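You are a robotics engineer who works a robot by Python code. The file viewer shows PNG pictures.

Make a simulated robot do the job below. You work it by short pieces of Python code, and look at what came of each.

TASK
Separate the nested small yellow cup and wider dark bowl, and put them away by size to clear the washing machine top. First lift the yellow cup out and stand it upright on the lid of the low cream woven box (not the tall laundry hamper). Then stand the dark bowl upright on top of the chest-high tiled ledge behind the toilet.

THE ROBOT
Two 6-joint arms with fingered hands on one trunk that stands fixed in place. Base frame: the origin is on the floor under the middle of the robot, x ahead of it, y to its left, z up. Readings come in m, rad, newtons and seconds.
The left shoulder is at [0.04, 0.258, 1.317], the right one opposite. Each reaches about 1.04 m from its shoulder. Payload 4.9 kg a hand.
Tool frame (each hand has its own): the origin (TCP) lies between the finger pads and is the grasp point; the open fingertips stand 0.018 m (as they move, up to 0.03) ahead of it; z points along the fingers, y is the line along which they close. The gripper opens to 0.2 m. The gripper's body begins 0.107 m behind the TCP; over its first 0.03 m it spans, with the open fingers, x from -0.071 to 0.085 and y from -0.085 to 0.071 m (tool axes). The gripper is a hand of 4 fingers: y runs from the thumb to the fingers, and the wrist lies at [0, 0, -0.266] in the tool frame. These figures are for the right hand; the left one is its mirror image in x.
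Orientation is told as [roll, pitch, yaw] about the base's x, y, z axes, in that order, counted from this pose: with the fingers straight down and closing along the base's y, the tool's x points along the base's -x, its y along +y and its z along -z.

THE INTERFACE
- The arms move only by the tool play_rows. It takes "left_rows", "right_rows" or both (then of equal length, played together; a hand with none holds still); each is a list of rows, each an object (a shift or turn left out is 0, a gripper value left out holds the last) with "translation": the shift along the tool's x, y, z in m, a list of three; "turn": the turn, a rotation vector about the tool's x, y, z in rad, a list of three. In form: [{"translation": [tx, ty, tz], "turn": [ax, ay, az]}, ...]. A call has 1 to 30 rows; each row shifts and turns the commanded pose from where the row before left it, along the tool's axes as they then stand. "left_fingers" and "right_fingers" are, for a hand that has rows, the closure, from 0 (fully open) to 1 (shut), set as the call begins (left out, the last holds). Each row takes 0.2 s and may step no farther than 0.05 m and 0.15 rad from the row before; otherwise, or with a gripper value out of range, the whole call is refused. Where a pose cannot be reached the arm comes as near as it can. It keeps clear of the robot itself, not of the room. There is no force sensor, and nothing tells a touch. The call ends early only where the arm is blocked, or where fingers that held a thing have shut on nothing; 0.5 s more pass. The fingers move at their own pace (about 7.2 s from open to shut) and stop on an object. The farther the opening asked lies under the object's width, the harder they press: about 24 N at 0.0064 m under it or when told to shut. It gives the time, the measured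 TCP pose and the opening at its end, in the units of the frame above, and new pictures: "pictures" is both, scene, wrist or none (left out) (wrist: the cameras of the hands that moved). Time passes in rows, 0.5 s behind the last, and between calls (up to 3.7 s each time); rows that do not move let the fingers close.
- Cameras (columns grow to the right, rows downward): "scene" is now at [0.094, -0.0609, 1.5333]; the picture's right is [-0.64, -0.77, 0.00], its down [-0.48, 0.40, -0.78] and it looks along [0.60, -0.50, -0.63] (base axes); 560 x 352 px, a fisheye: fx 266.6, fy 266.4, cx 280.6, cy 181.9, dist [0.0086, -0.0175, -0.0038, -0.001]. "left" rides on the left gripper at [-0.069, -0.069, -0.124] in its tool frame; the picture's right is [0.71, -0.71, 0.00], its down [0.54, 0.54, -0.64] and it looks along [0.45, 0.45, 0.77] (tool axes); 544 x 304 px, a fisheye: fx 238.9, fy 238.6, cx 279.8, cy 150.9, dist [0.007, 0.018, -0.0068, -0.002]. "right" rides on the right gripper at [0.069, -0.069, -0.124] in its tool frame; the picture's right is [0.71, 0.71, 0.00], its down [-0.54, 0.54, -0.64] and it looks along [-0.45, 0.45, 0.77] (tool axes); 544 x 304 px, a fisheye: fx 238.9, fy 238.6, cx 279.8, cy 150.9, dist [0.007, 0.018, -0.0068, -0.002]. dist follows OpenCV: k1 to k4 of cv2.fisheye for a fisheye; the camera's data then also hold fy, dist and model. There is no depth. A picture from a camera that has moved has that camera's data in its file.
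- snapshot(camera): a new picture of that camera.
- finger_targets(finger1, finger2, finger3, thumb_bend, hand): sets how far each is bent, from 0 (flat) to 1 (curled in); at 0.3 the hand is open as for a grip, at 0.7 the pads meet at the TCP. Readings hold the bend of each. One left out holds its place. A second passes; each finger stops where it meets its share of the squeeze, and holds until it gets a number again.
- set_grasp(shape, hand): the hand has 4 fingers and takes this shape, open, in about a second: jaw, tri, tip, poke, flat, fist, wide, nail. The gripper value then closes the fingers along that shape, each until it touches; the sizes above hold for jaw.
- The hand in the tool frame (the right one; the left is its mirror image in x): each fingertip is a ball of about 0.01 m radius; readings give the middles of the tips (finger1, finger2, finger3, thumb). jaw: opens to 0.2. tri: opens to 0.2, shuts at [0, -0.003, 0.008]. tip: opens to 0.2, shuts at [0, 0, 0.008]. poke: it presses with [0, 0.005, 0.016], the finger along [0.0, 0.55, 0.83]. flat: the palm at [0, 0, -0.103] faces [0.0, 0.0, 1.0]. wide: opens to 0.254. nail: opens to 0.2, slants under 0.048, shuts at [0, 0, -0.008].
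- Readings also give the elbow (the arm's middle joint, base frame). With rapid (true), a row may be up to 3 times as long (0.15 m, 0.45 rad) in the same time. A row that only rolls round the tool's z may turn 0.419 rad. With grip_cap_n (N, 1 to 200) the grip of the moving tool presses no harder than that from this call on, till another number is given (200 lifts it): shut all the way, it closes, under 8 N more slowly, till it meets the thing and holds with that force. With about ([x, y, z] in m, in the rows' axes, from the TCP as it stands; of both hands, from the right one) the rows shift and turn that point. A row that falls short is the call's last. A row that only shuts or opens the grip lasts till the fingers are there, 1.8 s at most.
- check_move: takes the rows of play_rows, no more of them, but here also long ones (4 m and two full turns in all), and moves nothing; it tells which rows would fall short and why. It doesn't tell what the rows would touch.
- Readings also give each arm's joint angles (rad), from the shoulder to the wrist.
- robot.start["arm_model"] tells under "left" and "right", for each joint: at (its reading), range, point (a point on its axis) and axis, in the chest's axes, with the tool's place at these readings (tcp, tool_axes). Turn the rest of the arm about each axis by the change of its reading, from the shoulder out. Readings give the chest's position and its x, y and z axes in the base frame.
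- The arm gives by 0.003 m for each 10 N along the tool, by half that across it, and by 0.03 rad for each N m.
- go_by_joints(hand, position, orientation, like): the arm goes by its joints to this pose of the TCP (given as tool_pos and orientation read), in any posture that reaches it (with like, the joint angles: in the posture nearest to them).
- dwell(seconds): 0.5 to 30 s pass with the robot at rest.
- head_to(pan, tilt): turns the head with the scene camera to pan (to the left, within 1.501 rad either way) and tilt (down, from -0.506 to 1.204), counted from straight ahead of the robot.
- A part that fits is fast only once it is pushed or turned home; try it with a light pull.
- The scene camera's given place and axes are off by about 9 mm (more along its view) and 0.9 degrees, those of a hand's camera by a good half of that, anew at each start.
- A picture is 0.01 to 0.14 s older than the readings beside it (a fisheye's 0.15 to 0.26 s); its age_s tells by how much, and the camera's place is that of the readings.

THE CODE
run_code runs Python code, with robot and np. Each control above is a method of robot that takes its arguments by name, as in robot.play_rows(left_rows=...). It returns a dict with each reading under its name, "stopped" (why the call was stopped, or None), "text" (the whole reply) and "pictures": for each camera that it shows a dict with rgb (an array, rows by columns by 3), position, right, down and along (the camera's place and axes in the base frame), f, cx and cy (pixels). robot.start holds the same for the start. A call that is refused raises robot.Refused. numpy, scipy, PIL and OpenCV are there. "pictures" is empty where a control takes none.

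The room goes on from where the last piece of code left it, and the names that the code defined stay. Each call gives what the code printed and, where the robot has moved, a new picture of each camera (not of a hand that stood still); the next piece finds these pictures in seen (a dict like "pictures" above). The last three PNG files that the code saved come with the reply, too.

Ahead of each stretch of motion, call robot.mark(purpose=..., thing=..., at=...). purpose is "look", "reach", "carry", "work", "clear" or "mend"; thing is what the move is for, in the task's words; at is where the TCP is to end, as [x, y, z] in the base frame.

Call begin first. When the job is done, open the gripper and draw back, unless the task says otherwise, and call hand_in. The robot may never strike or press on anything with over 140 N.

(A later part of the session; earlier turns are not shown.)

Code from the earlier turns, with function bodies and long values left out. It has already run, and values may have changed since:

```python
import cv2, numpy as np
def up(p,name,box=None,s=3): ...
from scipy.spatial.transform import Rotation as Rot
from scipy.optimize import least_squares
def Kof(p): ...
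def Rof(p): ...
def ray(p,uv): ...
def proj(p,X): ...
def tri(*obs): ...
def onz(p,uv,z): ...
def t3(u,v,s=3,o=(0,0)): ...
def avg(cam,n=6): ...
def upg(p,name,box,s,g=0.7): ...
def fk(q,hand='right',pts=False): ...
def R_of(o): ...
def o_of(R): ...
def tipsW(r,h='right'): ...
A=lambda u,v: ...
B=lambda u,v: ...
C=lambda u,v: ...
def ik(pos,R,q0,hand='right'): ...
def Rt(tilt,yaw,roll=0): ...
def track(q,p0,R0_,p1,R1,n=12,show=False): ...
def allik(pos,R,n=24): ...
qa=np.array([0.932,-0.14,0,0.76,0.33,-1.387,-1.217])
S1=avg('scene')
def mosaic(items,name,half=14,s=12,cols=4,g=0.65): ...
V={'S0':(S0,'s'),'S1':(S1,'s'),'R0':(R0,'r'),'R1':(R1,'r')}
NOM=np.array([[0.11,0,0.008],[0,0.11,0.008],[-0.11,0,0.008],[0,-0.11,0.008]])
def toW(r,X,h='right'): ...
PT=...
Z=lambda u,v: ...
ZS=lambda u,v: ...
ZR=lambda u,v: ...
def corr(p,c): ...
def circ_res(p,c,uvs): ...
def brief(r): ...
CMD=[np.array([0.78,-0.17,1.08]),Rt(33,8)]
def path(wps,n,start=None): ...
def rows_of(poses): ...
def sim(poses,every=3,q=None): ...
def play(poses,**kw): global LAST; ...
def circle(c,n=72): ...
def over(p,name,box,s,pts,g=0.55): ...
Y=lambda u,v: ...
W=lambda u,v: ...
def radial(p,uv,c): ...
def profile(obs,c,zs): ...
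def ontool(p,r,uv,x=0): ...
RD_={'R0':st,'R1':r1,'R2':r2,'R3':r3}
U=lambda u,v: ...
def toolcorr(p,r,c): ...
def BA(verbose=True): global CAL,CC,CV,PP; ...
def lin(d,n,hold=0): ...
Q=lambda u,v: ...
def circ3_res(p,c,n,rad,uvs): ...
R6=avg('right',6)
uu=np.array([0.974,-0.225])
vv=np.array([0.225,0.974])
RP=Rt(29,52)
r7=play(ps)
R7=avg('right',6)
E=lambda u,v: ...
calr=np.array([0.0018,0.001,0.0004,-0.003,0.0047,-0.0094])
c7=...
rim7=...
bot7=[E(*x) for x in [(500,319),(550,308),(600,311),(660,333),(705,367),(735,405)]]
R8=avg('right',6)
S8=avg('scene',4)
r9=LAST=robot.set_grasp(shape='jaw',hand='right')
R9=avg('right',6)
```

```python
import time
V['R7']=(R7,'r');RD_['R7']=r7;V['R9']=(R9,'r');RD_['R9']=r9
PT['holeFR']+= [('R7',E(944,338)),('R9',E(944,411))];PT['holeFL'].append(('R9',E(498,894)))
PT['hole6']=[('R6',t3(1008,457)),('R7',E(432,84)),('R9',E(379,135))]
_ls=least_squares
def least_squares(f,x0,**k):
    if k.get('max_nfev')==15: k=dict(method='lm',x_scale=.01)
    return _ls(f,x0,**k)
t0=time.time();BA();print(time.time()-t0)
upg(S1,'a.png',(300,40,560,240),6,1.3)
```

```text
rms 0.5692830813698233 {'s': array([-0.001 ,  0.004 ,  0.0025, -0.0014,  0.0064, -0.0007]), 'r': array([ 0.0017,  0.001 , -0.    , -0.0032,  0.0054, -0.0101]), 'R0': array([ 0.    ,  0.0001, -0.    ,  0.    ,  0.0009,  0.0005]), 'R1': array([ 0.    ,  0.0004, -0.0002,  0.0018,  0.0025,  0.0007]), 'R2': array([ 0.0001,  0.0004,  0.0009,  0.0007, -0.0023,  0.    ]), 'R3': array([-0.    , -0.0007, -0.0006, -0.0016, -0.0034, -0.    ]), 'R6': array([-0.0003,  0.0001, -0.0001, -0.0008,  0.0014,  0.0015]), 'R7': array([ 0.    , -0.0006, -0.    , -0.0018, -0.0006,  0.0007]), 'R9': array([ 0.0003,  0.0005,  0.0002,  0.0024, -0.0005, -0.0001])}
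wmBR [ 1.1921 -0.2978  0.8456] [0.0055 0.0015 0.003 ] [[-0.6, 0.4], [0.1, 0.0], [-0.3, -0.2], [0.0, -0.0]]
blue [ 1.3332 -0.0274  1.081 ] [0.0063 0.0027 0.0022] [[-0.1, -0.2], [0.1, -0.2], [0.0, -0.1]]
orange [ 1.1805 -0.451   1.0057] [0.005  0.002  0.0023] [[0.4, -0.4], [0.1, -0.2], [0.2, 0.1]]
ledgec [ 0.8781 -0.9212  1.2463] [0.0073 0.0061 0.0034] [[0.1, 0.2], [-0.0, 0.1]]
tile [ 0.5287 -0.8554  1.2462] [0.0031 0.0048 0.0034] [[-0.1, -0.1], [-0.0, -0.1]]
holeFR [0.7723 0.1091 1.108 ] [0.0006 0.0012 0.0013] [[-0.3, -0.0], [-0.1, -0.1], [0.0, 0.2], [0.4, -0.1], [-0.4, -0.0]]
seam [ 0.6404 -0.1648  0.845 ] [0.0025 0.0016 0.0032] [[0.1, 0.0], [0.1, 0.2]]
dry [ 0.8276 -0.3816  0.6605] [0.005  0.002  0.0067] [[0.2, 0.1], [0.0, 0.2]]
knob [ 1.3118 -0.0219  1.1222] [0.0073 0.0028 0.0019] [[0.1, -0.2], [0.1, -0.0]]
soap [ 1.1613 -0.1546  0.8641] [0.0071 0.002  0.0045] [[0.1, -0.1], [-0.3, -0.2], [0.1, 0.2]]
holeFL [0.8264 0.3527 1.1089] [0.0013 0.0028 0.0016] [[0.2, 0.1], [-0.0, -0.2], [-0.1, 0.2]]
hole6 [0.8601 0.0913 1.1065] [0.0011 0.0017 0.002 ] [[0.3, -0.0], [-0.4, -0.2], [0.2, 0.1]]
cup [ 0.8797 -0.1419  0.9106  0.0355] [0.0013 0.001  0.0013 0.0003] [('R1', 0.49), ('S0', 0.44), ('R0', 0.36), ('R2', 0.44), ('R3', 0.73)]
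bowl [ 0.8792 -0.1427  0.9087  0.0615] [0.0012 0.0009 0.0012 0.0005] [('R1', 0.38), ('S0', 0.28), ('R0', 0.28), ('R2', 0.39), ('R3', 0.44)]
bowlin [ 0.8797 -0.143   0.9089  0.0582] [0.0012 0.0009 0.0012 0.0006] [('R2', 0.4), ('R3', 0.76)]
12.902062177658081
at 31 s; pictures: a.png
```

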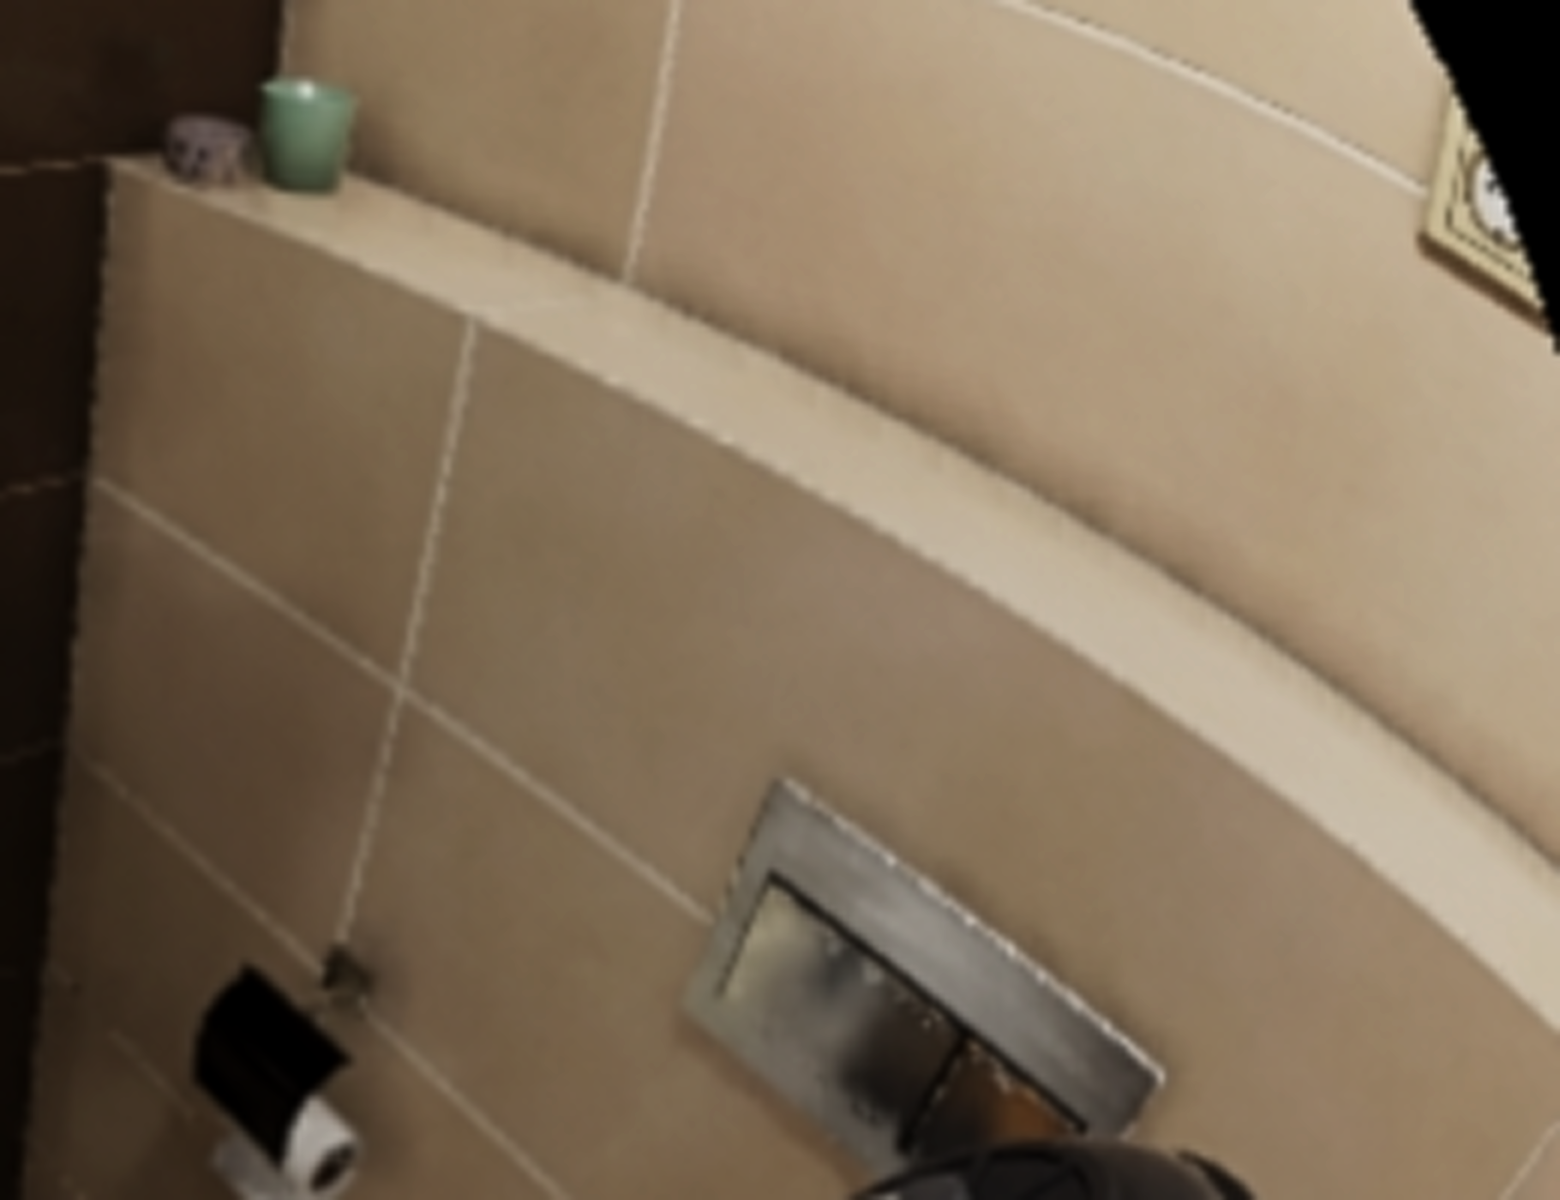

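```python
B2=lambda u,v:t3(u,v,6,(300,40));cs=CV['S1'];ZL=1.246
fr=np.array([onz(cs,B2(*x),ZL) for x in [(108,159),(473,316),(700,425),(900,540),(1100,666),(1325,830),(1550,1025)]])
bk=np.array([onz(cs,B2(*x),ZL) for x in [(380,184),(627,283),(800,368),(1000,477),(1200,600),(1375,725),(1550,865)]])
kf=np.polyfit(fr[:,0],fr[:,1],1);kb=np.polyfit(bk[:,0],bk[:,1],1);print(fr,bk,kf,kb)
for tl in [21,22,23,25]:
    print('pick',tl,ik([0.873,-0.139,0.888],Rt(tl,9,-45),qa+[0,0,0,0,0,0,.8]))
ql=np.array([1.4,1.0,0,0.8,1.0,-2.4,0.5])
for x in [0.38,0.41,0.44,0.47]:
    y=np.polyval(kf,x)-0.075
    for yw in [-65,-80,-95]:
        print(x,round(y,3),yw,[(q.round(2).tolist(),round(float(e),4)) for q,e in [ik([x,y,z],Rt(23,yw,-45),ql) for z in (1.29,1.37)]])
```

```text
[[ 0.8804 -0.9238  1.246 ]
 [ 0.5277 -0.8554  1.246 ]
 [ 0.3691 -0.8316  1.246 ]
 [ 0.2426 -0.8042  1.246 ]
 [ 0.1266 -0.7823  1.246 ]
 [-0.0028 -0.7569  1.246 ]
 [-0.1449 -0.732   1.246 ]] [[ 0.7363 -1.0644  1.246 ]
 [ 0.513  -1.0315  1.246 ]
 [ 0.3738 -0.9999  1.246 ]
 [ 0.2298 -0.9696  1.246 ]
 [ 0.0944 -0.9434  1.246 ]
 [-0.0248 -0.9189  1.246 ]
 [-0.1536 -0.902   1.246 ]] [-0.1875 -0.7588] [-0.1906 -0.9275]
pick 21 (array([ 1.1263, -0.1389,  0.    ,  0.3942,  0.3388, -1.3677, -2.0004]), np.float64(2.1253839753030687e-07))
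pick 22 (array([ 1.0836, -0.1399,  0.    ,  0.4693,  0.3419, -1.3869, -1.9973]), np.float64(1.4100731595240463e-07))
pick 23 (array([ 1.0492, -0.1408,  0.    ,  0.5283,  0.3424, -1.3961, -1.9973]), np.float64(1.1089592973252178e-07))
pick 25 (array([ 0.9927, -0.1425,  0.    ,  0.622 ,  0.3397, -1.3994, -2.0022]), np.float64(8.424735556243924e-08))
0.38 -0.905 -65 [([0.63, 1.57, 0.0, 1.16, 1.9, -2.32, -0.96], 0.0139), ([1.13, 1.32, 0.0, 1.15, 1.83, -2.86, -0.74], 0.0132)]
0.38 -0.905 -80 [([0.59, 1.57, 0.0, 1.21, 1.89, -2.38, -0.64], 0.0024), ([1.48, 1.07, 0.0, 0.91, 1.23, -2.86, -0.76], 0.0229)]
0.38 -0.905 -95 [([0.89, 1.33, 0.0, 1.17, 1.83, -2.86, -0.17], 0.0034), ([1.58, 1.0, 0.0, 0.82, 1.01, -2.86, -0.57], 0.02)]
0.41 -0.911 -65 [([0.82, 1.41, 0.0, 1.15, 1.74, -2.44, -0.94], 0.0), ([1.43, 1.1, 0.0, 0.96, 1.41, -2.86, -0.92], 0.0025)]
0.41 -0.911 -80 [([0.99, 1.26, 0.0, 1.11, 1.61, -2.68, -0.61], 0.0), ([1.49, 1.03, 0.0, 0.91, 1.21, -2.86, -0.74], 0.0035)]
0.41 -0.911 -95 [([1.13, 1.14, 0.0, 1.03, 1.48, -2.86, -0.32], 0.001), ([1.55, 0.97, 0.0, 0.83, 1.03, -2.86, -0.54], 0.0007)]
0.44 -0.916 -65 [([1.09, 1.21, 0.0, 1.04, 1.46, -2.53, -1.01], 0.0), ([1.55, 1.02, 0.0, 0.84, 1.08, -2.66, -1.14], 0.0)]
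0.44 -0.916 -80 [([1.18, 1.12, 0.0, 0.99, 1.31, -2.63, -0.76], 0.0), ([1.59, 0.96, 0.0, 0.78, 0.9, -2.64, -0.94], 0.0)]
0.44 -0.916 -95 [([1.29, 1.03, 0.0, 0.9, 1.11, -2.67, -0.55], 0.0), ([1.69, 0.9, 0.0, 0.65, 0.65, -2.57, -0.78], 0.0)]
0.47 -0.922 -65 [([1.26, 1.08, 0.0, 0.9, 1.18, -2.45, -1.15], 0.0), ([1.69, 0.94, 0.0, 0.66, 0.77, -2.44, -1.32], 0.0)]
0.47 -0.922 -80 [([1.34, 1.01, 0.0, 0.84, 1.01, -2.48, -0.93], 0.0), ([1.75, 0.89, 0.0, 0.57, 0.57, -2.39, -1.12], 0.0)]
0.47 -0.922 -95 [([1.45, 0.94, 0.0, 0.72, 0.77, -2.46, -0.75], 0.0), ([1.94, 0.82, 0.0, 0.3, 0.22, -2.23, -0.95], 0.0)]
at 31 s; pictures: none, as the robot has not moved
```

```python
for yw in [-80,-85,-90]:
    print(yw,[(q.round(2).tolist(),round(float(e),4)) for q,e in [ik([0.45,-0.922,z],Rt(21,yw,-45),ql) for z in (1.29,1.34)]])
RB=Rt(21,9,-45);fB=np.array([np.cos(np.radians(9)),np.sin(np.radians(9)),0])
bowl=np.array([0.8758,-0.1385,0.909])
gB=np.r_[bowl[:2],0.882]+0.0065*fB-0.008*RB[:,2];print(gB)
ps=path([([0.806,0.09,1.21],Rt(28,47,-5)),([0.812,-0.07,1.20],Rt(25,22,-30)),([0.826,-0.14,1.07],RB),(gB-0.085*RB[:,2],RB)],20);sim(ps,3)
hf=PP['holeFR']
for p,R_ in ps[::2]:
    T=p+NOM@R_.T;u=(T[:,:2]-hf[:2])@uu;v=(T[:,:2]-hf[:2])@vv
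    dbox=np.linalg.norm(np.c_[np.maximum(-0.04-u,0),np.maximum(-0.04-v,0),np.maximum(T[:,2]-1.108,0)],axis=1)-.01
    dc=np.hypot(np.maximum(np.linalg.norm(T[:,:2]-[0.822,0.14],axis=1)-.036,0),np.maximum(T[:,2]-1.17,0))-.01
    print(p,dbox.min().round(3),dc.min().round(3))
print(robot.check_move(right_rows=rows_of(ps))['text'][:300])
```

```text
-80 [([1.32, 1.05, 0.0, 0.86, 1.13, -2.57, -0.87], 0.0), ([1.57, 0.97, 0.0, 0.72, 0.86, -2.55, -0.99], 0.0)]
-85 [([1.35, 1.03, 0.0, 0.84, 1.06, -2.57, -0.8], 0.0), ([1.6, 0.95, 0.0, 0.69, 0.79, -2.54, -0.92], 0.0)]
-90 [([1.38, 1.0, 0.0, 0.8, 0.99, -2.57, -0.74], 0.0), ([1.63, 0.93, 0.0, 0.64, 0.71, -2.52, -0.87], 0.0)]
[ 0.8794 -0.1379  0.8895]
0 [0.8184 0.1254 1.1739] [ 1.39 -0.4   0.    0.55  0.75 -1.83 -1.5 ] 0.0
3 [0.806 0.09  1.21 ] [ 1.33 -0.39  0.    0.76  0.82 -2.06 -1.39] 0.0
6 [0.8035 0.0139 1.2289] [ 1.28 -0.33  0.    0.94  0.88 -2.28 -1.33] 0.0
9 [ 0.8127 -0.0768  1.1948] [ 1.18 -0.24  0.    1.08  0.84 -2.33 -1.43] 0.0
12 [ 0.82   -0.1291  1.1157] [ 1.07 -0.18  0.    1.09  0.74 -2.22 -1.59] 0.0
15 [ 0.8334 -0.1432  1.0328] [ 1.   -0.16  0.    1.    0.59 -2.   -1.75] 0.0
18 [ 0.847  -0.143   0.9778] [ 0.99 -0.15  0.    0.87  0.5  -1.81 -1.84] 0.0
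19 [ 0.8493 -0.1427  0.9688] [ 0.99 -0.15  0.    0.84  0.48 -1.78 -1.85] 0.0
[0.8184 0.1254 1.1739] 0.009 0.058
[0.8103 0.1056 1.1968] 0.039 0.058
[0.8032 0.0693 1.2209] 0.086 0.065
[0.8035 0.0139 1.2289] 0.09 0.077
[ 0.8096 -0.0489  1.2125] 0.084 0.101
[ 0.8151 -0.0994  1.1717] 0.098 0.121
[ 0.82   -0.1291  1.1157] 0.078 0.145
[ 0.8281 -0.1415  1.0584] 0.081 0.159
[ 0.8387 -0.1436  1.0104] 0.081 0.164
[ 0.847  -0.143   0.9778] 0.078 0.167
every row is in reach
right fingertips at the last pose, as now bent (base frame): [[0.792, -0.23, 0.933], [0.769, -0.077, 0.933], [0.911, -0.054, 0.989], [0.935, -0.208, 0.989]]
at 31 s; pictures: scene
```

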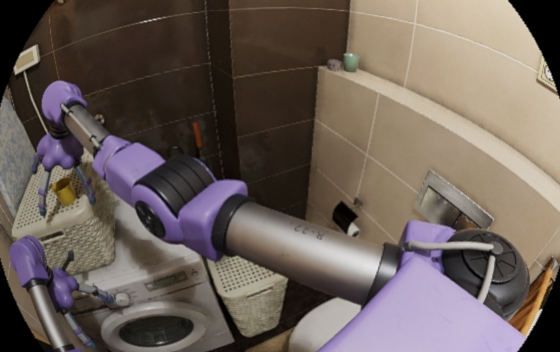

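```python
robot.mark(purpose='reach',thing='dark bowl',at=gB.tolist())
r10=play(ps,right_fingers=0.27)
R10=avg('right',6);c10=corr(R10,CAL['r'])
over(c10,'a.png',(150,0,420,200),5,[circle([*bowl,.0615]),circle([*bowl[:2],.845,.043]),tipsW(r10)])
```

```text
{'stopped': None, 'time': 35.6, 'right_tool_pos': [0.8474, -0.1431, 0.9688], 'right_orientation': [-0.259, -0.257, 0.976], 'right_finger_gap': 0.1452, 'right_bend': [0.41, 0.41, 0.41, 0.41], 'right_fingertips': [[0.0824, 0.0005, 0.0079], [-0.0002, 0.0831, 0.0085], [-0.0819, 0.0004, 0.0087], [-0.0003, -0.0826, 0.0079]], 'right_joint angles': [0.984, -0.152, 0.0, 0.857, 0.492, -1.789, -1.85]}
cmd [ 0.8493 -0.1427  0.9688] [-0.265  -0.2562  0.9768]
at 36 s; pictures: scene, right, a.png
```

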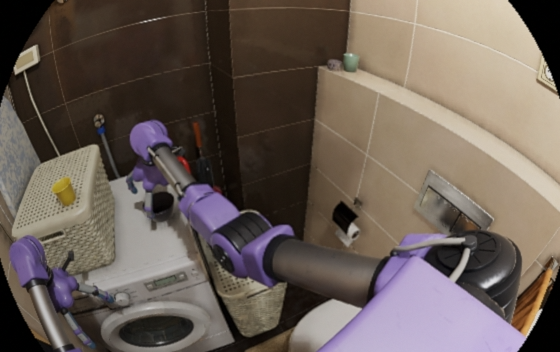

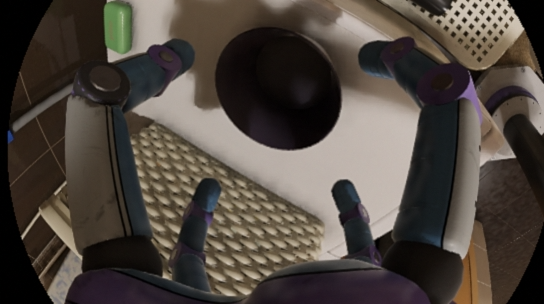

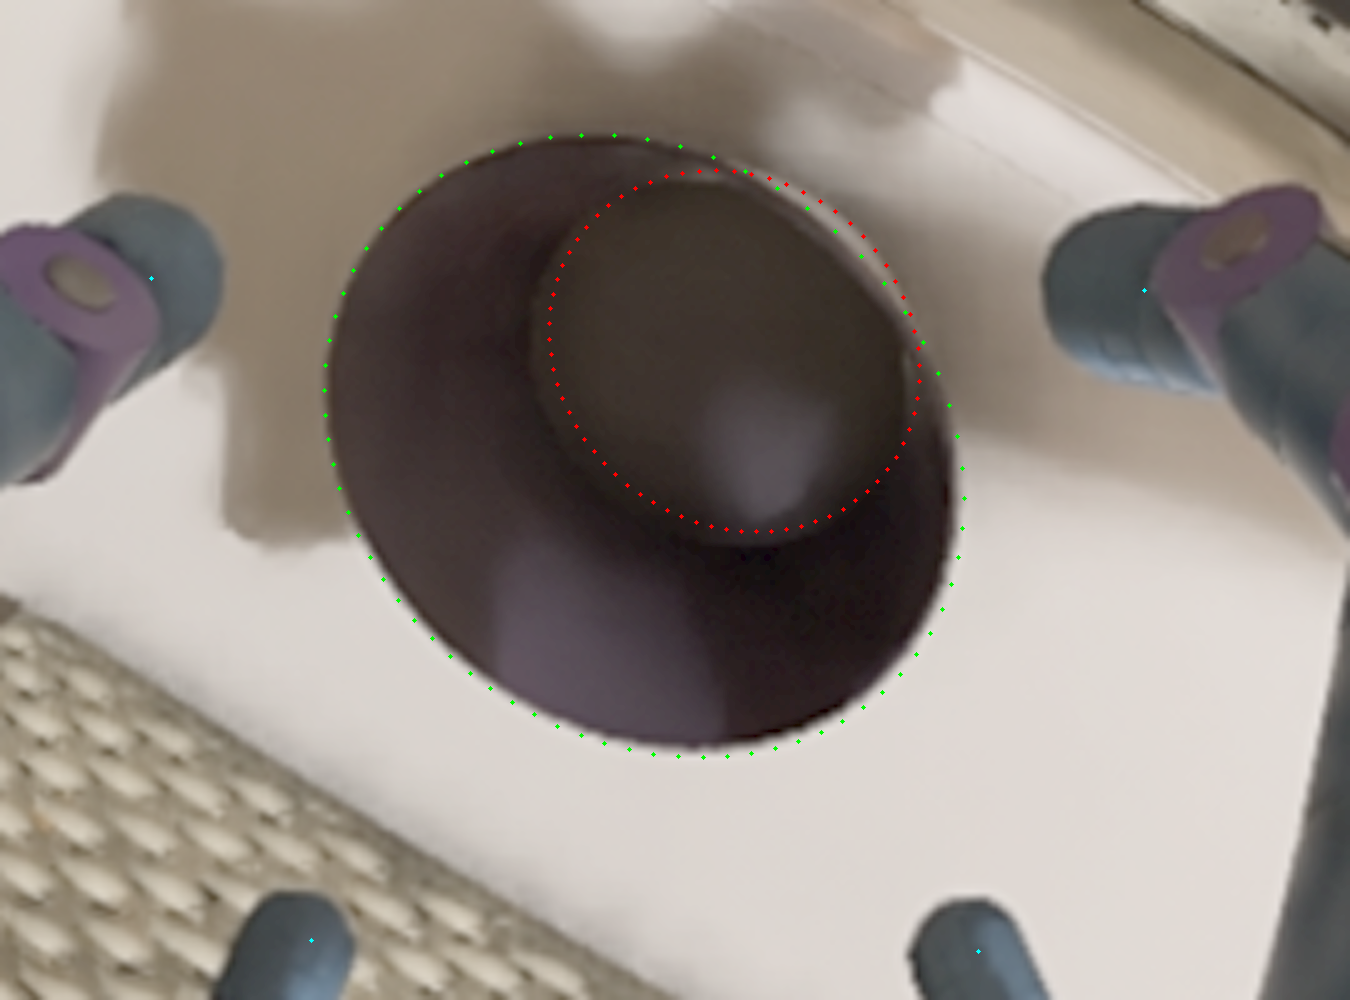

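```python
gB2=gB+[0.0015,0,0.001]
robot.mark(purpose='reach',thing='dark bowl',at=gB2.tolist())
r11=play(path([(gB2,RB)],8))
R11=avg('right',4)
r12=play(lin([0,0,0],1,3),right_fingers=1.0,grip_cap_n=14)
R12=avg('right',4)
over(corr(R11,CAL['r']),'a.png',(130,20,430,250),4,[circle([*bowl,.0615]),tipsW(r11)])
over(corr(R12,CAL['r']),'b.png',(130,20,430,250),4,[circle([*bowl,.0615]),tipsW(r12)])
T=tipsW(r12);print(T,np.linalg.norm(T[:,:2]-bowl[:2],axis=1))
```

```text
{'stopped': None, 'time': 38.1, 'right_tool_pos': [0.8793, -0.137, 0.8912], 'right_orientation': [-0.262, -0.258, 0.976], 'right_finger_gap': 0.1452, 'right_bend': [0.41, 0.41, 0.41, 0.41], 'right_fingertips': [[0.0824, 0.0005, 0.0079], [0.0004, 0.0826, 0.008], [-0.0819, 0.0004, 0.0087], [-0.0003, -0.0826, 0.0079]], 'right_joint angles': [1.236, -0.138, 0.0, 0.192, 0.314, -1.253, -2.032]}
cmd [ 0.8809 -0.1379  0.8905] [-0.265  -0.2562  0.9768]
{'stopped': None, 'time': 41.1, 'right_tool_pos': [0.8795, -0.1365, 0.8901], 'right_orientation': [-0.264, -0.26, 0.976], 'right_finger_gap': 0.1096, 'right_bend': [0.5, 0.52, 0.51, 0.46], 'right_fingertips': [[0.0604, -0.0007, 0.0081], [-0.0007, 0.0568, 0.0074], [-0.0577, 0.0001, 0.0063], [0.0003, -0.0702, 0.0078]], 'right_joint angles': [1.234, -0.138, 0.0, 0.194, 0.312, -1.251, -2.033]}
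cmd [ 0.8809 -0.1379  0.8905] [-0.265  -0.2562  0.9768]
[[ 0.8502 -0.1848  0.8672]
 [ 0.8392 -0.1016  0.8691]
 [ 0.9129 -0.0899  0.899 ]
 [ 0.9356 -0.1782  0.9004]] [0.0529 0.0519 0.0612 0.0718]
at 41 s; pictures: scene, right, a.png, b.png
```

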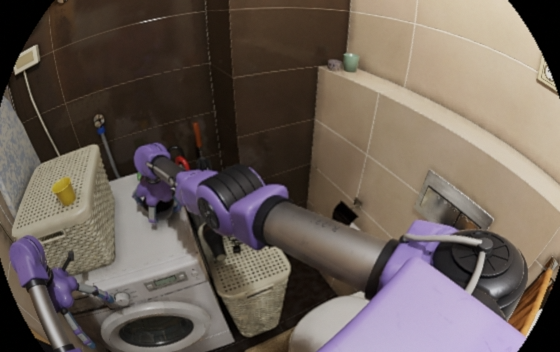

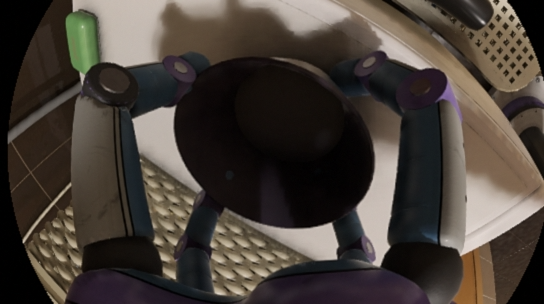

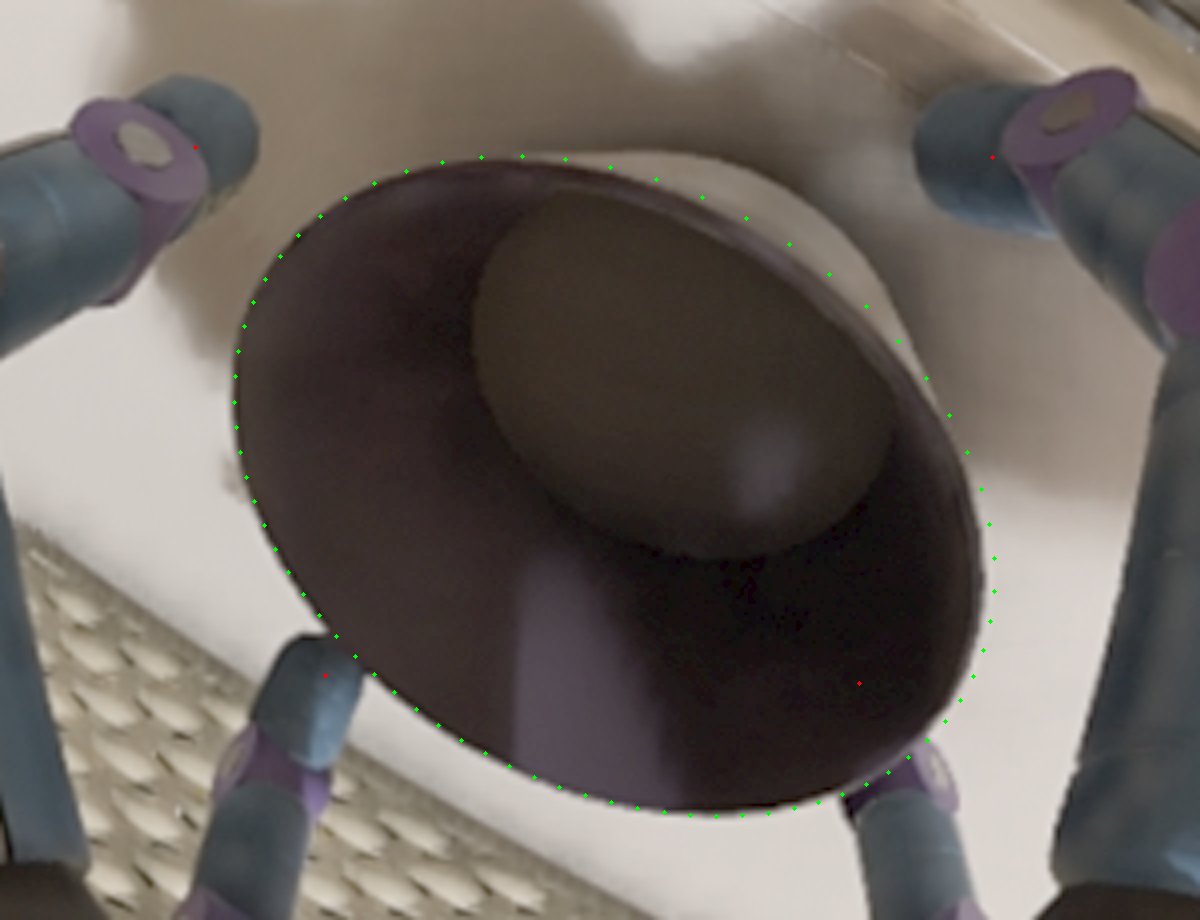

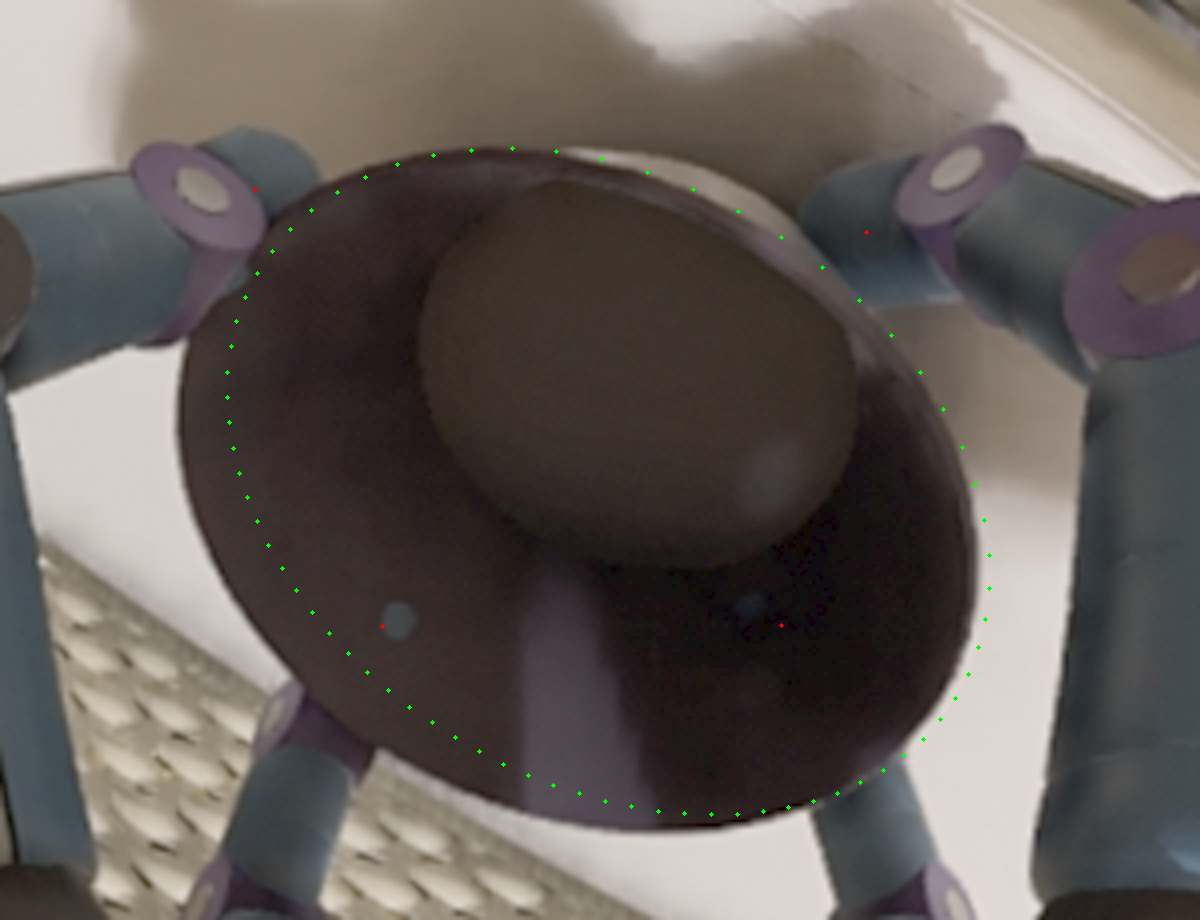

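```python
G=lambda u,v:t3(u,v,4,(130,20))
rim11=[G(*x) for x in [(232,400),(255,295),(320,220),(410,174),(510,159),(950,440),(976,510),(985,590),(968,675),(910,752),(810,800),(710,815),(600,800),(490,760),(390,692),(300,600),(250,500)]]
fl11=[G(*x) for x in [(530,208),(488,260),(472,335),(490,420),(545,490),(630,542),(720,560),(800,545),(865,500),(893,440)]]
rim12=[G(*x) for x in [(178,410),(195,325),(320,186),(410,155),(500,147),(925,390),(962,470),(977,560),(958,670),(900,752),(800,806),(650,831),(520,812),(400,762),(290,672),(225,580),(188,490)]]
fl12=[G(*x) for x in [(500,205),(440,262),(418,340),(435,430),(495,505),(580,555),(670,570),(760,550),(830,490),(858,410)]]
c11=corr(R11,CAL['r']);c12=corr(R12,CAL['r']);nz=np.array([0,0,1.])
s=_ls(lambda x:np.r_[circ3_res(c11,x[:3],nz,.0613,rim11),circ3_res(c11,x[:3]-nz*x[3],nz,x[4],fl11)],[*bowl,.06,.042]);print(s.x,np.std(s.fun));FD,FRd=s.x[3:]
def bowlpose(c,rim,fl,x0):
    def f(x):
        n=np.array([x[3],x[4],1]);n=n/np.linalg.norm(n)
        return np.r_[circ3_res(c,x[:3],n,.0613,rim),circ3_res(c,x[:3]-n*FD,n,FRd,fl)]
    s=_ls(f,[*x0,0,0]);n=np.r_[s.x[3:],1];n/=np.linalg.norm(n);print('rim',s.x[:3],'axis',n,'tilt',np.degrees(np.arccos(n[2])).round(1),np.std(s.fun).round(2));return s.x[:3],n
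bowlpose(c11,rim11,fl11,bowl);b12=bowlpose(c12,rim12,fl12,bowl)
d=tipsW(r12)-b12[0];h=d@b12[1];print('tip depth',h,'radial',np.linalg.norm(d-np.outer(h,b12[1]),axis=1))
```

```text
[ 0.8766 -0.1378  0.9091  0.0539  0.0432] 0.3524254600421048
rim [ 0.8765 -0.1378  0.9091] axis [-0.0025 -0.0008  1.    ] tilt 0.1 0.34
rim [ 0.8774 -0.1396  0.9148] axis [-0.0906 -0.0583  0.9942] tilt 6.2 0.5
tip depth [-0.0422 -0.0442 -0.0218 -0.0173] radial [0.0572 0.0551 0.0592 0.0691]
at 41 s; pictures: none, as the robot has not moved
```

```python
robot.mark(purpose='carry',thing='dark bowl',at=[0.445,-0.92,1.29])
r13=play(path([(CMD[0]+[-0.02,-0.005,0.06],RB)],7))
R13=avg('right',4);c13=corr(R13,CAL['r'])
def circle3(c,n,rad,N=72):
    a=np.linspace(0,2*np.pi,N);e=np.cross(n,[1,0,0]);e/=np.linalg.norm(e);return c+rad*(np.outer(np.cos(a),e)+np.outer(np.sin(a),np.cross(n,e)))
R_=R_of(r12['right_orientation']);bT=(R_.T@(b12[0]-r12['right_tool_pos']),R_.T@b12[1])
def held(r): return toW(r,bT[0]),R_of(r['right_orientation'])@bT[1]
c_,n_=held(r13)
over(c13,'a.png',(130,20,430,250),4,[circle3(c_,n_,.0613),circle3(c_-n_*FD,n_,FRd),tipsW(r13)])
```

```text
{'stopped': None, 'time': 43.6, 'right_tool_pos': [0.8607, -0.1421, 0.9505], 'right_orientation': [-0.262, -0.258, 0.976], 'right_finger_gap': 0.1089, 'right_bend': [0.5, 0.52, 0.51, 0.46], 'right_fingertips': [[0.0603, 0.0, 0.008], [-0.0007, 0.0568, 0.0074], [-0.0577, 0.0001, 0.0063], [-0.0004, -0.0688, 0.008]], 'right_joint angles': [1.025, -0.147, 0.0, 0.74, 0.452, -1.682, -1.892]}
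cmd [ 0.8609 -0.1429  0.9505] [-0.265  -0.2562  0.9768]
at 44 s; pictures: scene, right, a.png
```

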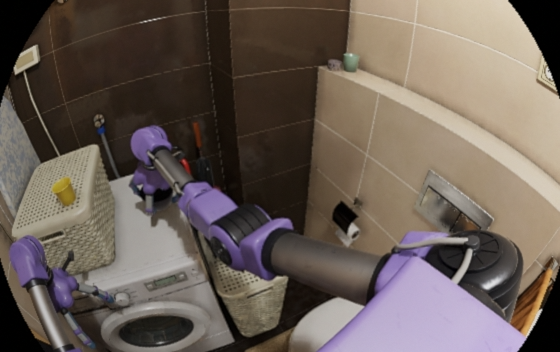

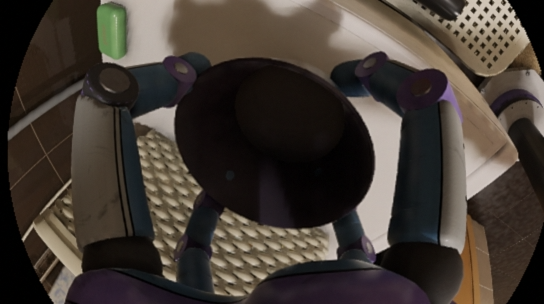

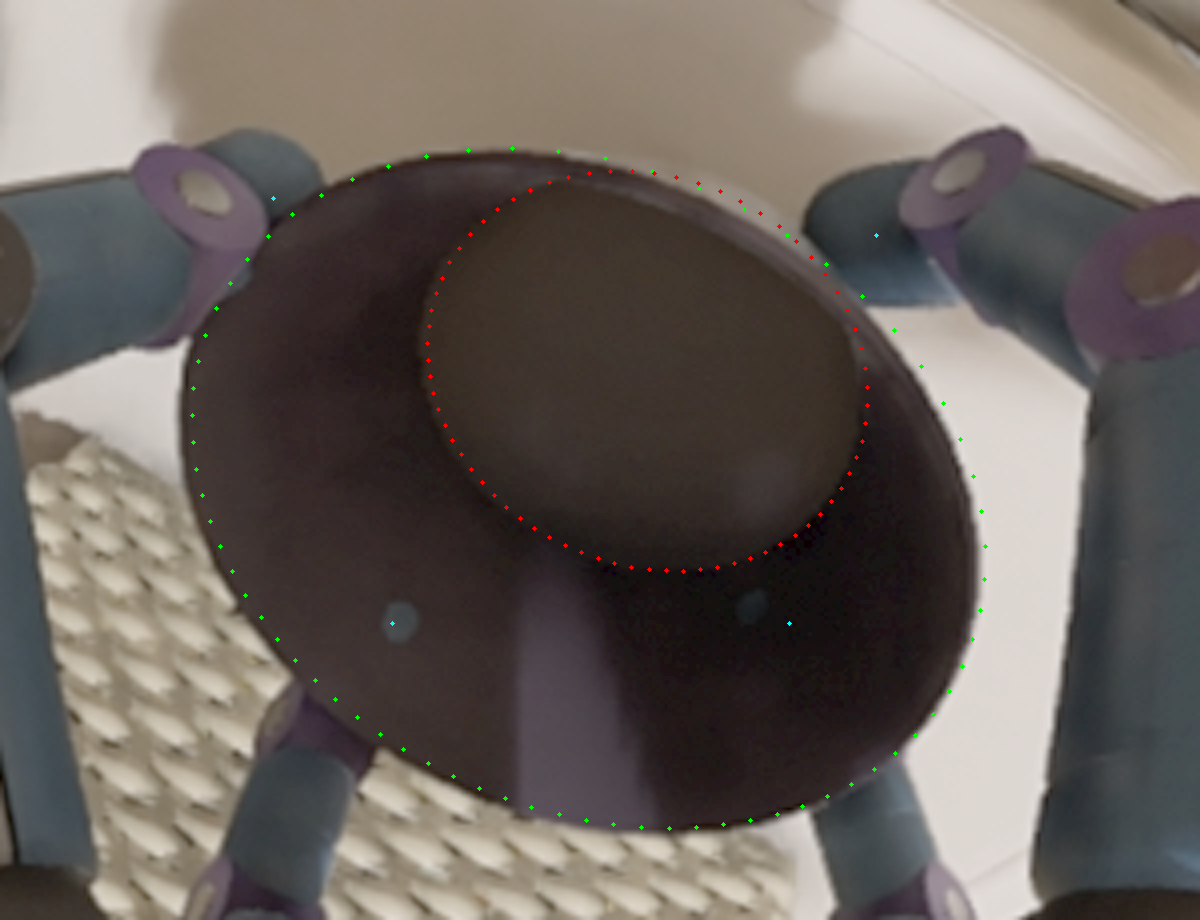

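```python
n=RB@bT[1];ax=np.cross(n,nz);lev=ax/np.linalg.norm(ax)*np.arcsin(np.linalg.norm(ax))
def RL(dyaw,k=1): return Rot.from_euler('z',dyaw,degrees=True).as_matrix()@Rot.from_rotvec(lev*k).as_matrix()@RB
print(RL(0)[:,2])
HB=0.061;baseT=bT[0]-HB*bT[1];print(baseT)
for x in [0.42,0.43,0.44,0.45,0.46]:
    y=np.polyval(kf,x)-0.074
    for dy in [-65,-75,-85]:
        R_=RL(dy);print(x,round(y,3),dy,[(q.round(2).tolist(),round(float(e),4)) for q,e in [ik(np.array([x,y,ZL+h])-R_@baseT,R_,ql) for h in (0,0.04)]])
```

```text
[ 0.269   0.0041 -0.9631]
[0.007  0.0067 0.0348]
0.42 -0.912 -65 [([1.22, 1.17, 0.0, 0.92, 1.56, -2.76, -1.07], 0.0), ([1.45, 1.08, 0.0, 0.82, 1.39, -2.85, -1.1], 0.0)]
0.42 -0.912 -75 [([1.25, 1.13, 0.0, 0.9, 1.5, -2.8, -0.89], 0.0), ([1.47, 1.05, 0.0, 0.8, 1.31, -2.85, -0.95], 0.0)]
0.42 -0.912 -85 [([1.29, 1.09, 0.0, 0.87, 1.42, -2.83, -0.73], 0.0), ([1.51, 1.02, 0.0, 0.76, 1.2, -2.84, -0.82], 0.0)]
0.43 -0.913 -65 [([1.28, 1.13, 0.0, 0.87, 1.44, -2.71, -1.14], 0.0), ([1.5, 1.04, 0.0, 0.77, 1.24, -2.76, -1.2], 0.0)]
0.43 -0.913 -75 [([1.31, 1.09, 0.0, 0.85, 1.37, -2.73, -0.97], 0.0), ([1.52, 1.02, 0.0, 0.74, 1.15, -2.75, -1.06], 0.0)]
0.43 -0.913 -85 [([1.35, 1.06, 0.0, 0.82, 1.27, -2.74, -0.83], 0.0), ([1.56, 0.99, 0.0, 0.7, 1.04, -2.72, -0.93], 0.0)]
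0.44 -0.915 -65 [([1.33, 1.09, 0.0, 0.82, 1.32, -2.66, -1.21], 0.0), ([1.56, 1.01, 0.0, 0.71, 1.1, -2.67, -1.29], 0.0)]
0.44 -0.915 -75 [([1.36, 1.06, 0.0, 0.8, 1.24, -2.67, -1.05], 0.0), ([1.58, 0.99, 0.0, 0.68, 1.01, -2.65, -1.15], 0.0)]
0.44 -0.915 -85 [([1.41, 1.03, 0.0, 0.76, 1.14, -2.66, -0.91], 0.0), ([1.62, 0.96, 0.0, 0.63, 0.89, -2.62, -1.02], 0.0)]
0.45 -0.917 -65 [([1.39, 1.06, 0.0, 0.77, 1.2, -2.6, -1.28], 0.0), ([1.62, 0.99, 0.0, 0.64, 0.97, -2.58, -1.37], 0.0)]
0.45 -0.917 -75 [([1.42, 1.03, 0.0, 0.74, 1.12, -2.6, -1.13], 0.0), ([1.64, 0.96, 0.0, 0.61, 0.87, -2.56, -1.23], 0.0)]
0.45 -0.917 -85 [([1.47, 1.0, 0.0, 0.69, 1.01, -2.58, -0.99], 0.0), ([1.69, 0.93, 0.0, 0.55, 0.75, -2.52, -1.1], 0.0)]
0.46 -0.919 -65 [([1.45, 1.02, 0.0, 0.71, 1.08, -2.53, -1.35], 0.0), ([1.68, 0.96, 0.0, 0.56, 0.83, -2.48, -1.45], 0.0)]
0.46 -0.919 -75 [([1.48, 1.0, 0.0, 0.68, 0.99, -2.52, -1.2], 0.0), ([1.71, 0.94, 0.0, 0.52, 0.73, -2.46, -1.31], 0.0)]
0.46 -0.919 -85 [([1.53, 0.97, 0.0, 0.62, 0.88, -2.5, -1.07], 0.0), ([1.78, 0.91, 0.0, 0.44, 0.59, -2.4, -1.18], 0.0)]
at 44 s; pictures: none, as the robot has not moved
```

```python
nw=np.array([-kf[0],1,0]);nw/=np.linalg.norm(nw)
def handpts(r_): return np.array([[a*d[0],a*d[1],z] for d in [(1,0),(0,1),(-1,0),(0,-1)] for a,z in [(r_,.008),(r_+.006,-.016),(.092,-.053),(.07,-.125)]])
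for x in [0.43,0.44]:
  for dy in [-85,-95,-102,-110]:
    y=np.polyval(kf,x)-0.074;R_=RL(dy);p=np.array([x,y,ZL])-R_@baseT
    cl=((p+handpts(.082)@R_.T-[x,np.polyval(kb,x),0])@nw).min()-.013
    print(x,dy,round(cl,3),[(q.round(2).tolist(),round(float(e),4)) for q,e in [ik(p+[0,0,h],R_,ql) for h in (0,0.03)]])
ps=path([([0.81,-0.27,1.09],RL(-14)),([0.70,-0.56,1.27],RL(-50)),([0.545,-0.77,1.325],RL(-82))],20);sim(ps,2)
print(robot.check_move(right_rows=rows_of(ps))['text'][:300]);print(max(np.linalg.norm(r_['translation']) for r_ in rows_of(ps)))
```

```text
0.43 -85 0.005 [([1.35, 1.06, 0.0, 0.82, 1.27, -2.74, -0.83], 0.0), ([1.51, 1.01, 0.0, 0.73, 1.11, -2.74, -0.9], 0.0)]
0.43 -95 0.011 [([1.41, 1.02, 0.0, 0.76, 1.16, -2.74, -0.7], 0.0), ([1.57, 0.97, 0.0, 0.67, 0.97, -2.7, -0.78], 0.0)]
0.43 -102 0.016 [([1.46, 1.0, 0.0, 0.71, 1.06, -2.71, -0.62], 0.0), ([1.62, 0.95, 0.0, 0.6, 0.86, -2.66, -0.71], 0.0)]
0.43 -110 0.023 [([1.53, 0.97, 0.0, 0.63, 0.92, -2.67, -0.54], 0.0), ([1.7, 0.92, 0.0, 0.5, 0.7, -2.59, -0.64], 0.0)]
0.44 -85 0.005 [([1.41, 1.03, 0.0, 0.76, 1.14, -2.66, -0.91], 0.0), ([1.57, 0.98, 0.0, 0.67, 0.96, -2.64, -0.99], 0.0)]
0.44 -95 0.011 [([1.47, 0.99, 0.0, 0.7, 1.01, -2.64, -0.79], 0.0), ([1.63, 0.95, 0.0, 0.59, 0.82, -2.6, -0.87], 0.0)]
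0.44 -102 0.016 [([1.52, 0.97, 0.0, 0.63, 0.91, -2.61, -0.71], 0.0), ([1.69, 0.92, 0.0, 0.51, 0.7, -2.55, -0.8], 0.0)]
0.44 -110 0.023 [([1.6, 0.94, 0.0, 0.54, 0.76, -2.56, -0.63], 0.0), ([1.8, 0.9, 0.0, 0.37, 0.51, -2.45, -0.73], 0.0)]
0 [ 0.8568 -0.1524  0.9618] [ 1.02 -0.14  0.    0.77  0.47 -1.73 -1.86] 0.0
2 [ 0.8421 -0.1872  1.0026] [ 1.02 -0.11  0.    0.9   0.56 -1.93 -1.73] 0.0
4 [ 0.8207 -0.2407  1.0612] [ 1.05 -0.04  0.    1.01  0.71 -2.21 -1.53] 0.0
6 [ 0.7957 -0.3127  1.1271] [ 1.1   0.05  0.    1.09  0.93 -2.51 -1.26] 0.0
8 [ 0.7674 -0.4003  1.1898] [ 1.17  0.19  0.    1.13  1.22 -2.81 -0.91] 0.0
9 [ 0.7509 -0.4471  1.2174] [ 1.22  0.26  0.    1.09  1.28 -2.86 -0.83] 0.0087
10 [ 0.7321 -0.4941  1.2417] [ 1.28  0.32  0.    1.03  1.28 -2.86 -0.8 ] 0.0181
11 [ 0.7107 -0.5399  1.262 ] [ 1.34  0.39  0.    0.96  1.26 -2.86 -0.78] 0.0251
12 [ 0.6866 -0.5831  1.2784] [ 1.4   0.45  0.    0.89  1.24 -2.86 -0.76] 0.0306
13 [ 0.6607 -0.623   1.2911] [ 1.45  0.5   0.    0.83  1.21 -2.86 -0.73] 0.0347
14 [ 0.6346 -0.6592  1.301 ] [ 1.5   0.55  0.    0.77  1.17 -2.86 -0.71] 0.0372
15 [ 0.6097 -0.6914  1.3087] [ 1.54  0.6   0.    0.72  1.14 -2.86 -0.69] 0.0379
16 [ 0.5873 -0.7191  1.3147] [ 1.57  0.64  0.    0.69  1.11 -2.86 -0.67] 0.0372
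17 [ 0.5685 -0.7419  1.3194] [ 1.59  0.67  0.    0.67  1.09 -2.86 -0.66] 0.0356
18 [ 0.5542 -0.759   1.3228] [ 1.61  0.7   0.    0.66  1.07 -2.86 -0.65] 0.0336
19 [ 0.545 -0.77   1.325] [ 1.61  0.72  0.    0.65  1.06 -2.86 -0.64] 0.032
right hand would fall short: row 10, 11, 12, 13, 14, 15, 16, 17, 18, 19, 20 (row 10: joint 5 at its end (1 is at the shoulder); short by 0.038 m and 0.07 rad; another posture of the arm reaches the last pose)
right fingertips at the last pose, as now bent (base frame): [[0.492, -0.745, 1.307], [0.57
0.05684976142876474
at 44 s; pictures: scene
```

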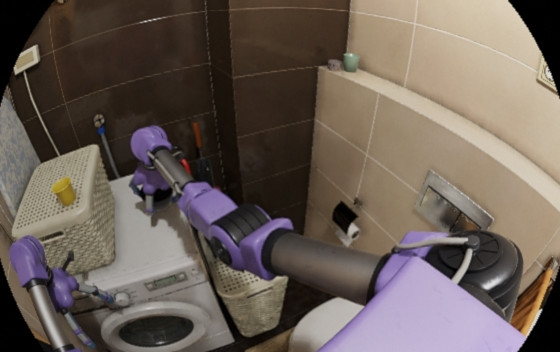

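```python
pc=onz(cs,t3(700,235),ZL);print('pillar corner',pc,PP['ledgec'])
ps=path([([0.835,-0.28,1.09],RL(-16)),([0.758,-0.575,1.265],RL(-52)),([0.625,-0.77,1.32],RL(-82))],26);sim(ps,3)
wd=(pc-PP['ledgec'])[:2];wd/=np.linalg.norm(wd);wn=np.array([-wd[1],wd[0]])
print('TCP to dark wall',min((p[:2]-pc[:2])@wn for p,_ in ps))
print(robot.check_move(right_rows=rows_of(ps))['text'][:300]);print(max(np.linalg.norm(r_['translation']) for r_ in rows_of(ps)))
```

```text
pillar corner [ 0.9504 -0.5428  1.246 ] [ 0.8781 -0.9212  1.2463]
0 [ 0.8595 -0.1499  0.9582] [ 1.03 -0.14  0.    0.74  0.46 -1.71 -1.87] 0.0
3 [ 0.8516 -0.19    1.0018] [ 1.05 -0.1   0.    0.83  0.54 -1.89 -1.74] 0.0
6 [ 0.8394 -0.2552  1.0676] [ 1.13 -0.03  0.    0.87  0.67 -2.13 -1.55] 0.0
9 [ 0.8242 -0.3441  1.1407] [ 1.23  0.09  0.    0.87  0.81 -2.34 -1.33] 0.0
12 [ 0.8024 -0.4497  1.207 ] [ 1.35  0.22  0.    0.8   0.88 -2.45 -1.17] 0.0
15 [ 0.7668 -0.5559  1.2575] [ 1.48  0.35  0.    0.67  0.86 -2.48 -1.08] 0.0
18 [ 0.7162 -0.6476  1.2893] [ 1.57  0.47  0.    0.59  0.82 -2.51 -0.98] 0.0
21 [ 0.6656 -0.718   1.3079] [ 1.65  0.56  0.    0.51  0.75 -2.5  -0.92] 0.0
24 [ 0.6311 -0.7623  1.3182] [ 1.73  0.62  0.    0.41  0.64 -2.44 -0.92] 0.0
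25 [ 0.625 -0.77   1.32 ] [ 1.76  0.62  0.    0.37  0.6  -2.41 -0.93] 0.0
TCP to dark wall 0.16095901595271903
every row is in reach
right fingertips at the last pose, as now bent (base frame): [[0.571, -0.745, 1.302], [0.651, -0.724, 1.301], [0.675, -0.797, 1.322], [0.592, -0.831, 1.327]]
0.04247236836655937
at 44 s; pictures: scene
```

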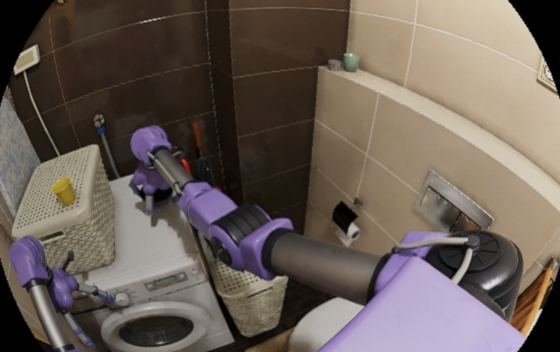

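```python
robot.mark(purpose='carry',thing='dark bowl',at=[0.435,-0.914,1.283])
r14=play(ps)
R14=avg('right',6);S14=avg('scene',4);c14=corr(R14,CAL['r'])
def edge(k,z=None): x=np.linspace(0,.88,60);return np.c_[x,np.polyval(k,x),np.full(60,z or ZL)]
c_,n_=held(r14)
over(c14,'a.png',(0,0,544,304),3,[circle3(c_,n_,.0613),edge(kf),edge(kb),[PP['tile'],PP['ledgec']]],g=1)
upg(R14,'b.png',(0,0,544,304),3,1.3)
```

```text
{'stopped': None, 'time': 49.3, 'right_tool_pos': [0.6243, -0.7705, 1.3182], 'right_orientation': [-0.227, -0.157, -0.459], 'right_finger_gap': 0.1087, 'right_bend': [0.5, 0.51, 0.51, 0.46], 'right_fingertips': [[0.0603, 0.0011, 0.008], [-0.0012, 0.0569, 0.0079], [-0.058, 0.0011, 0.0067], [-0.0004, -0.0688, 0.008]], 'right_joint angles': [1.744, 0.625, 0.0, 0.396, 0.62, -2.433, -0.92]}
cmd [ 0.625 -0.77   1.32 ] [-0.2211 -0.1605 -0.4635]
at 49 s; pictures: scene, right, a.png, b.png
```

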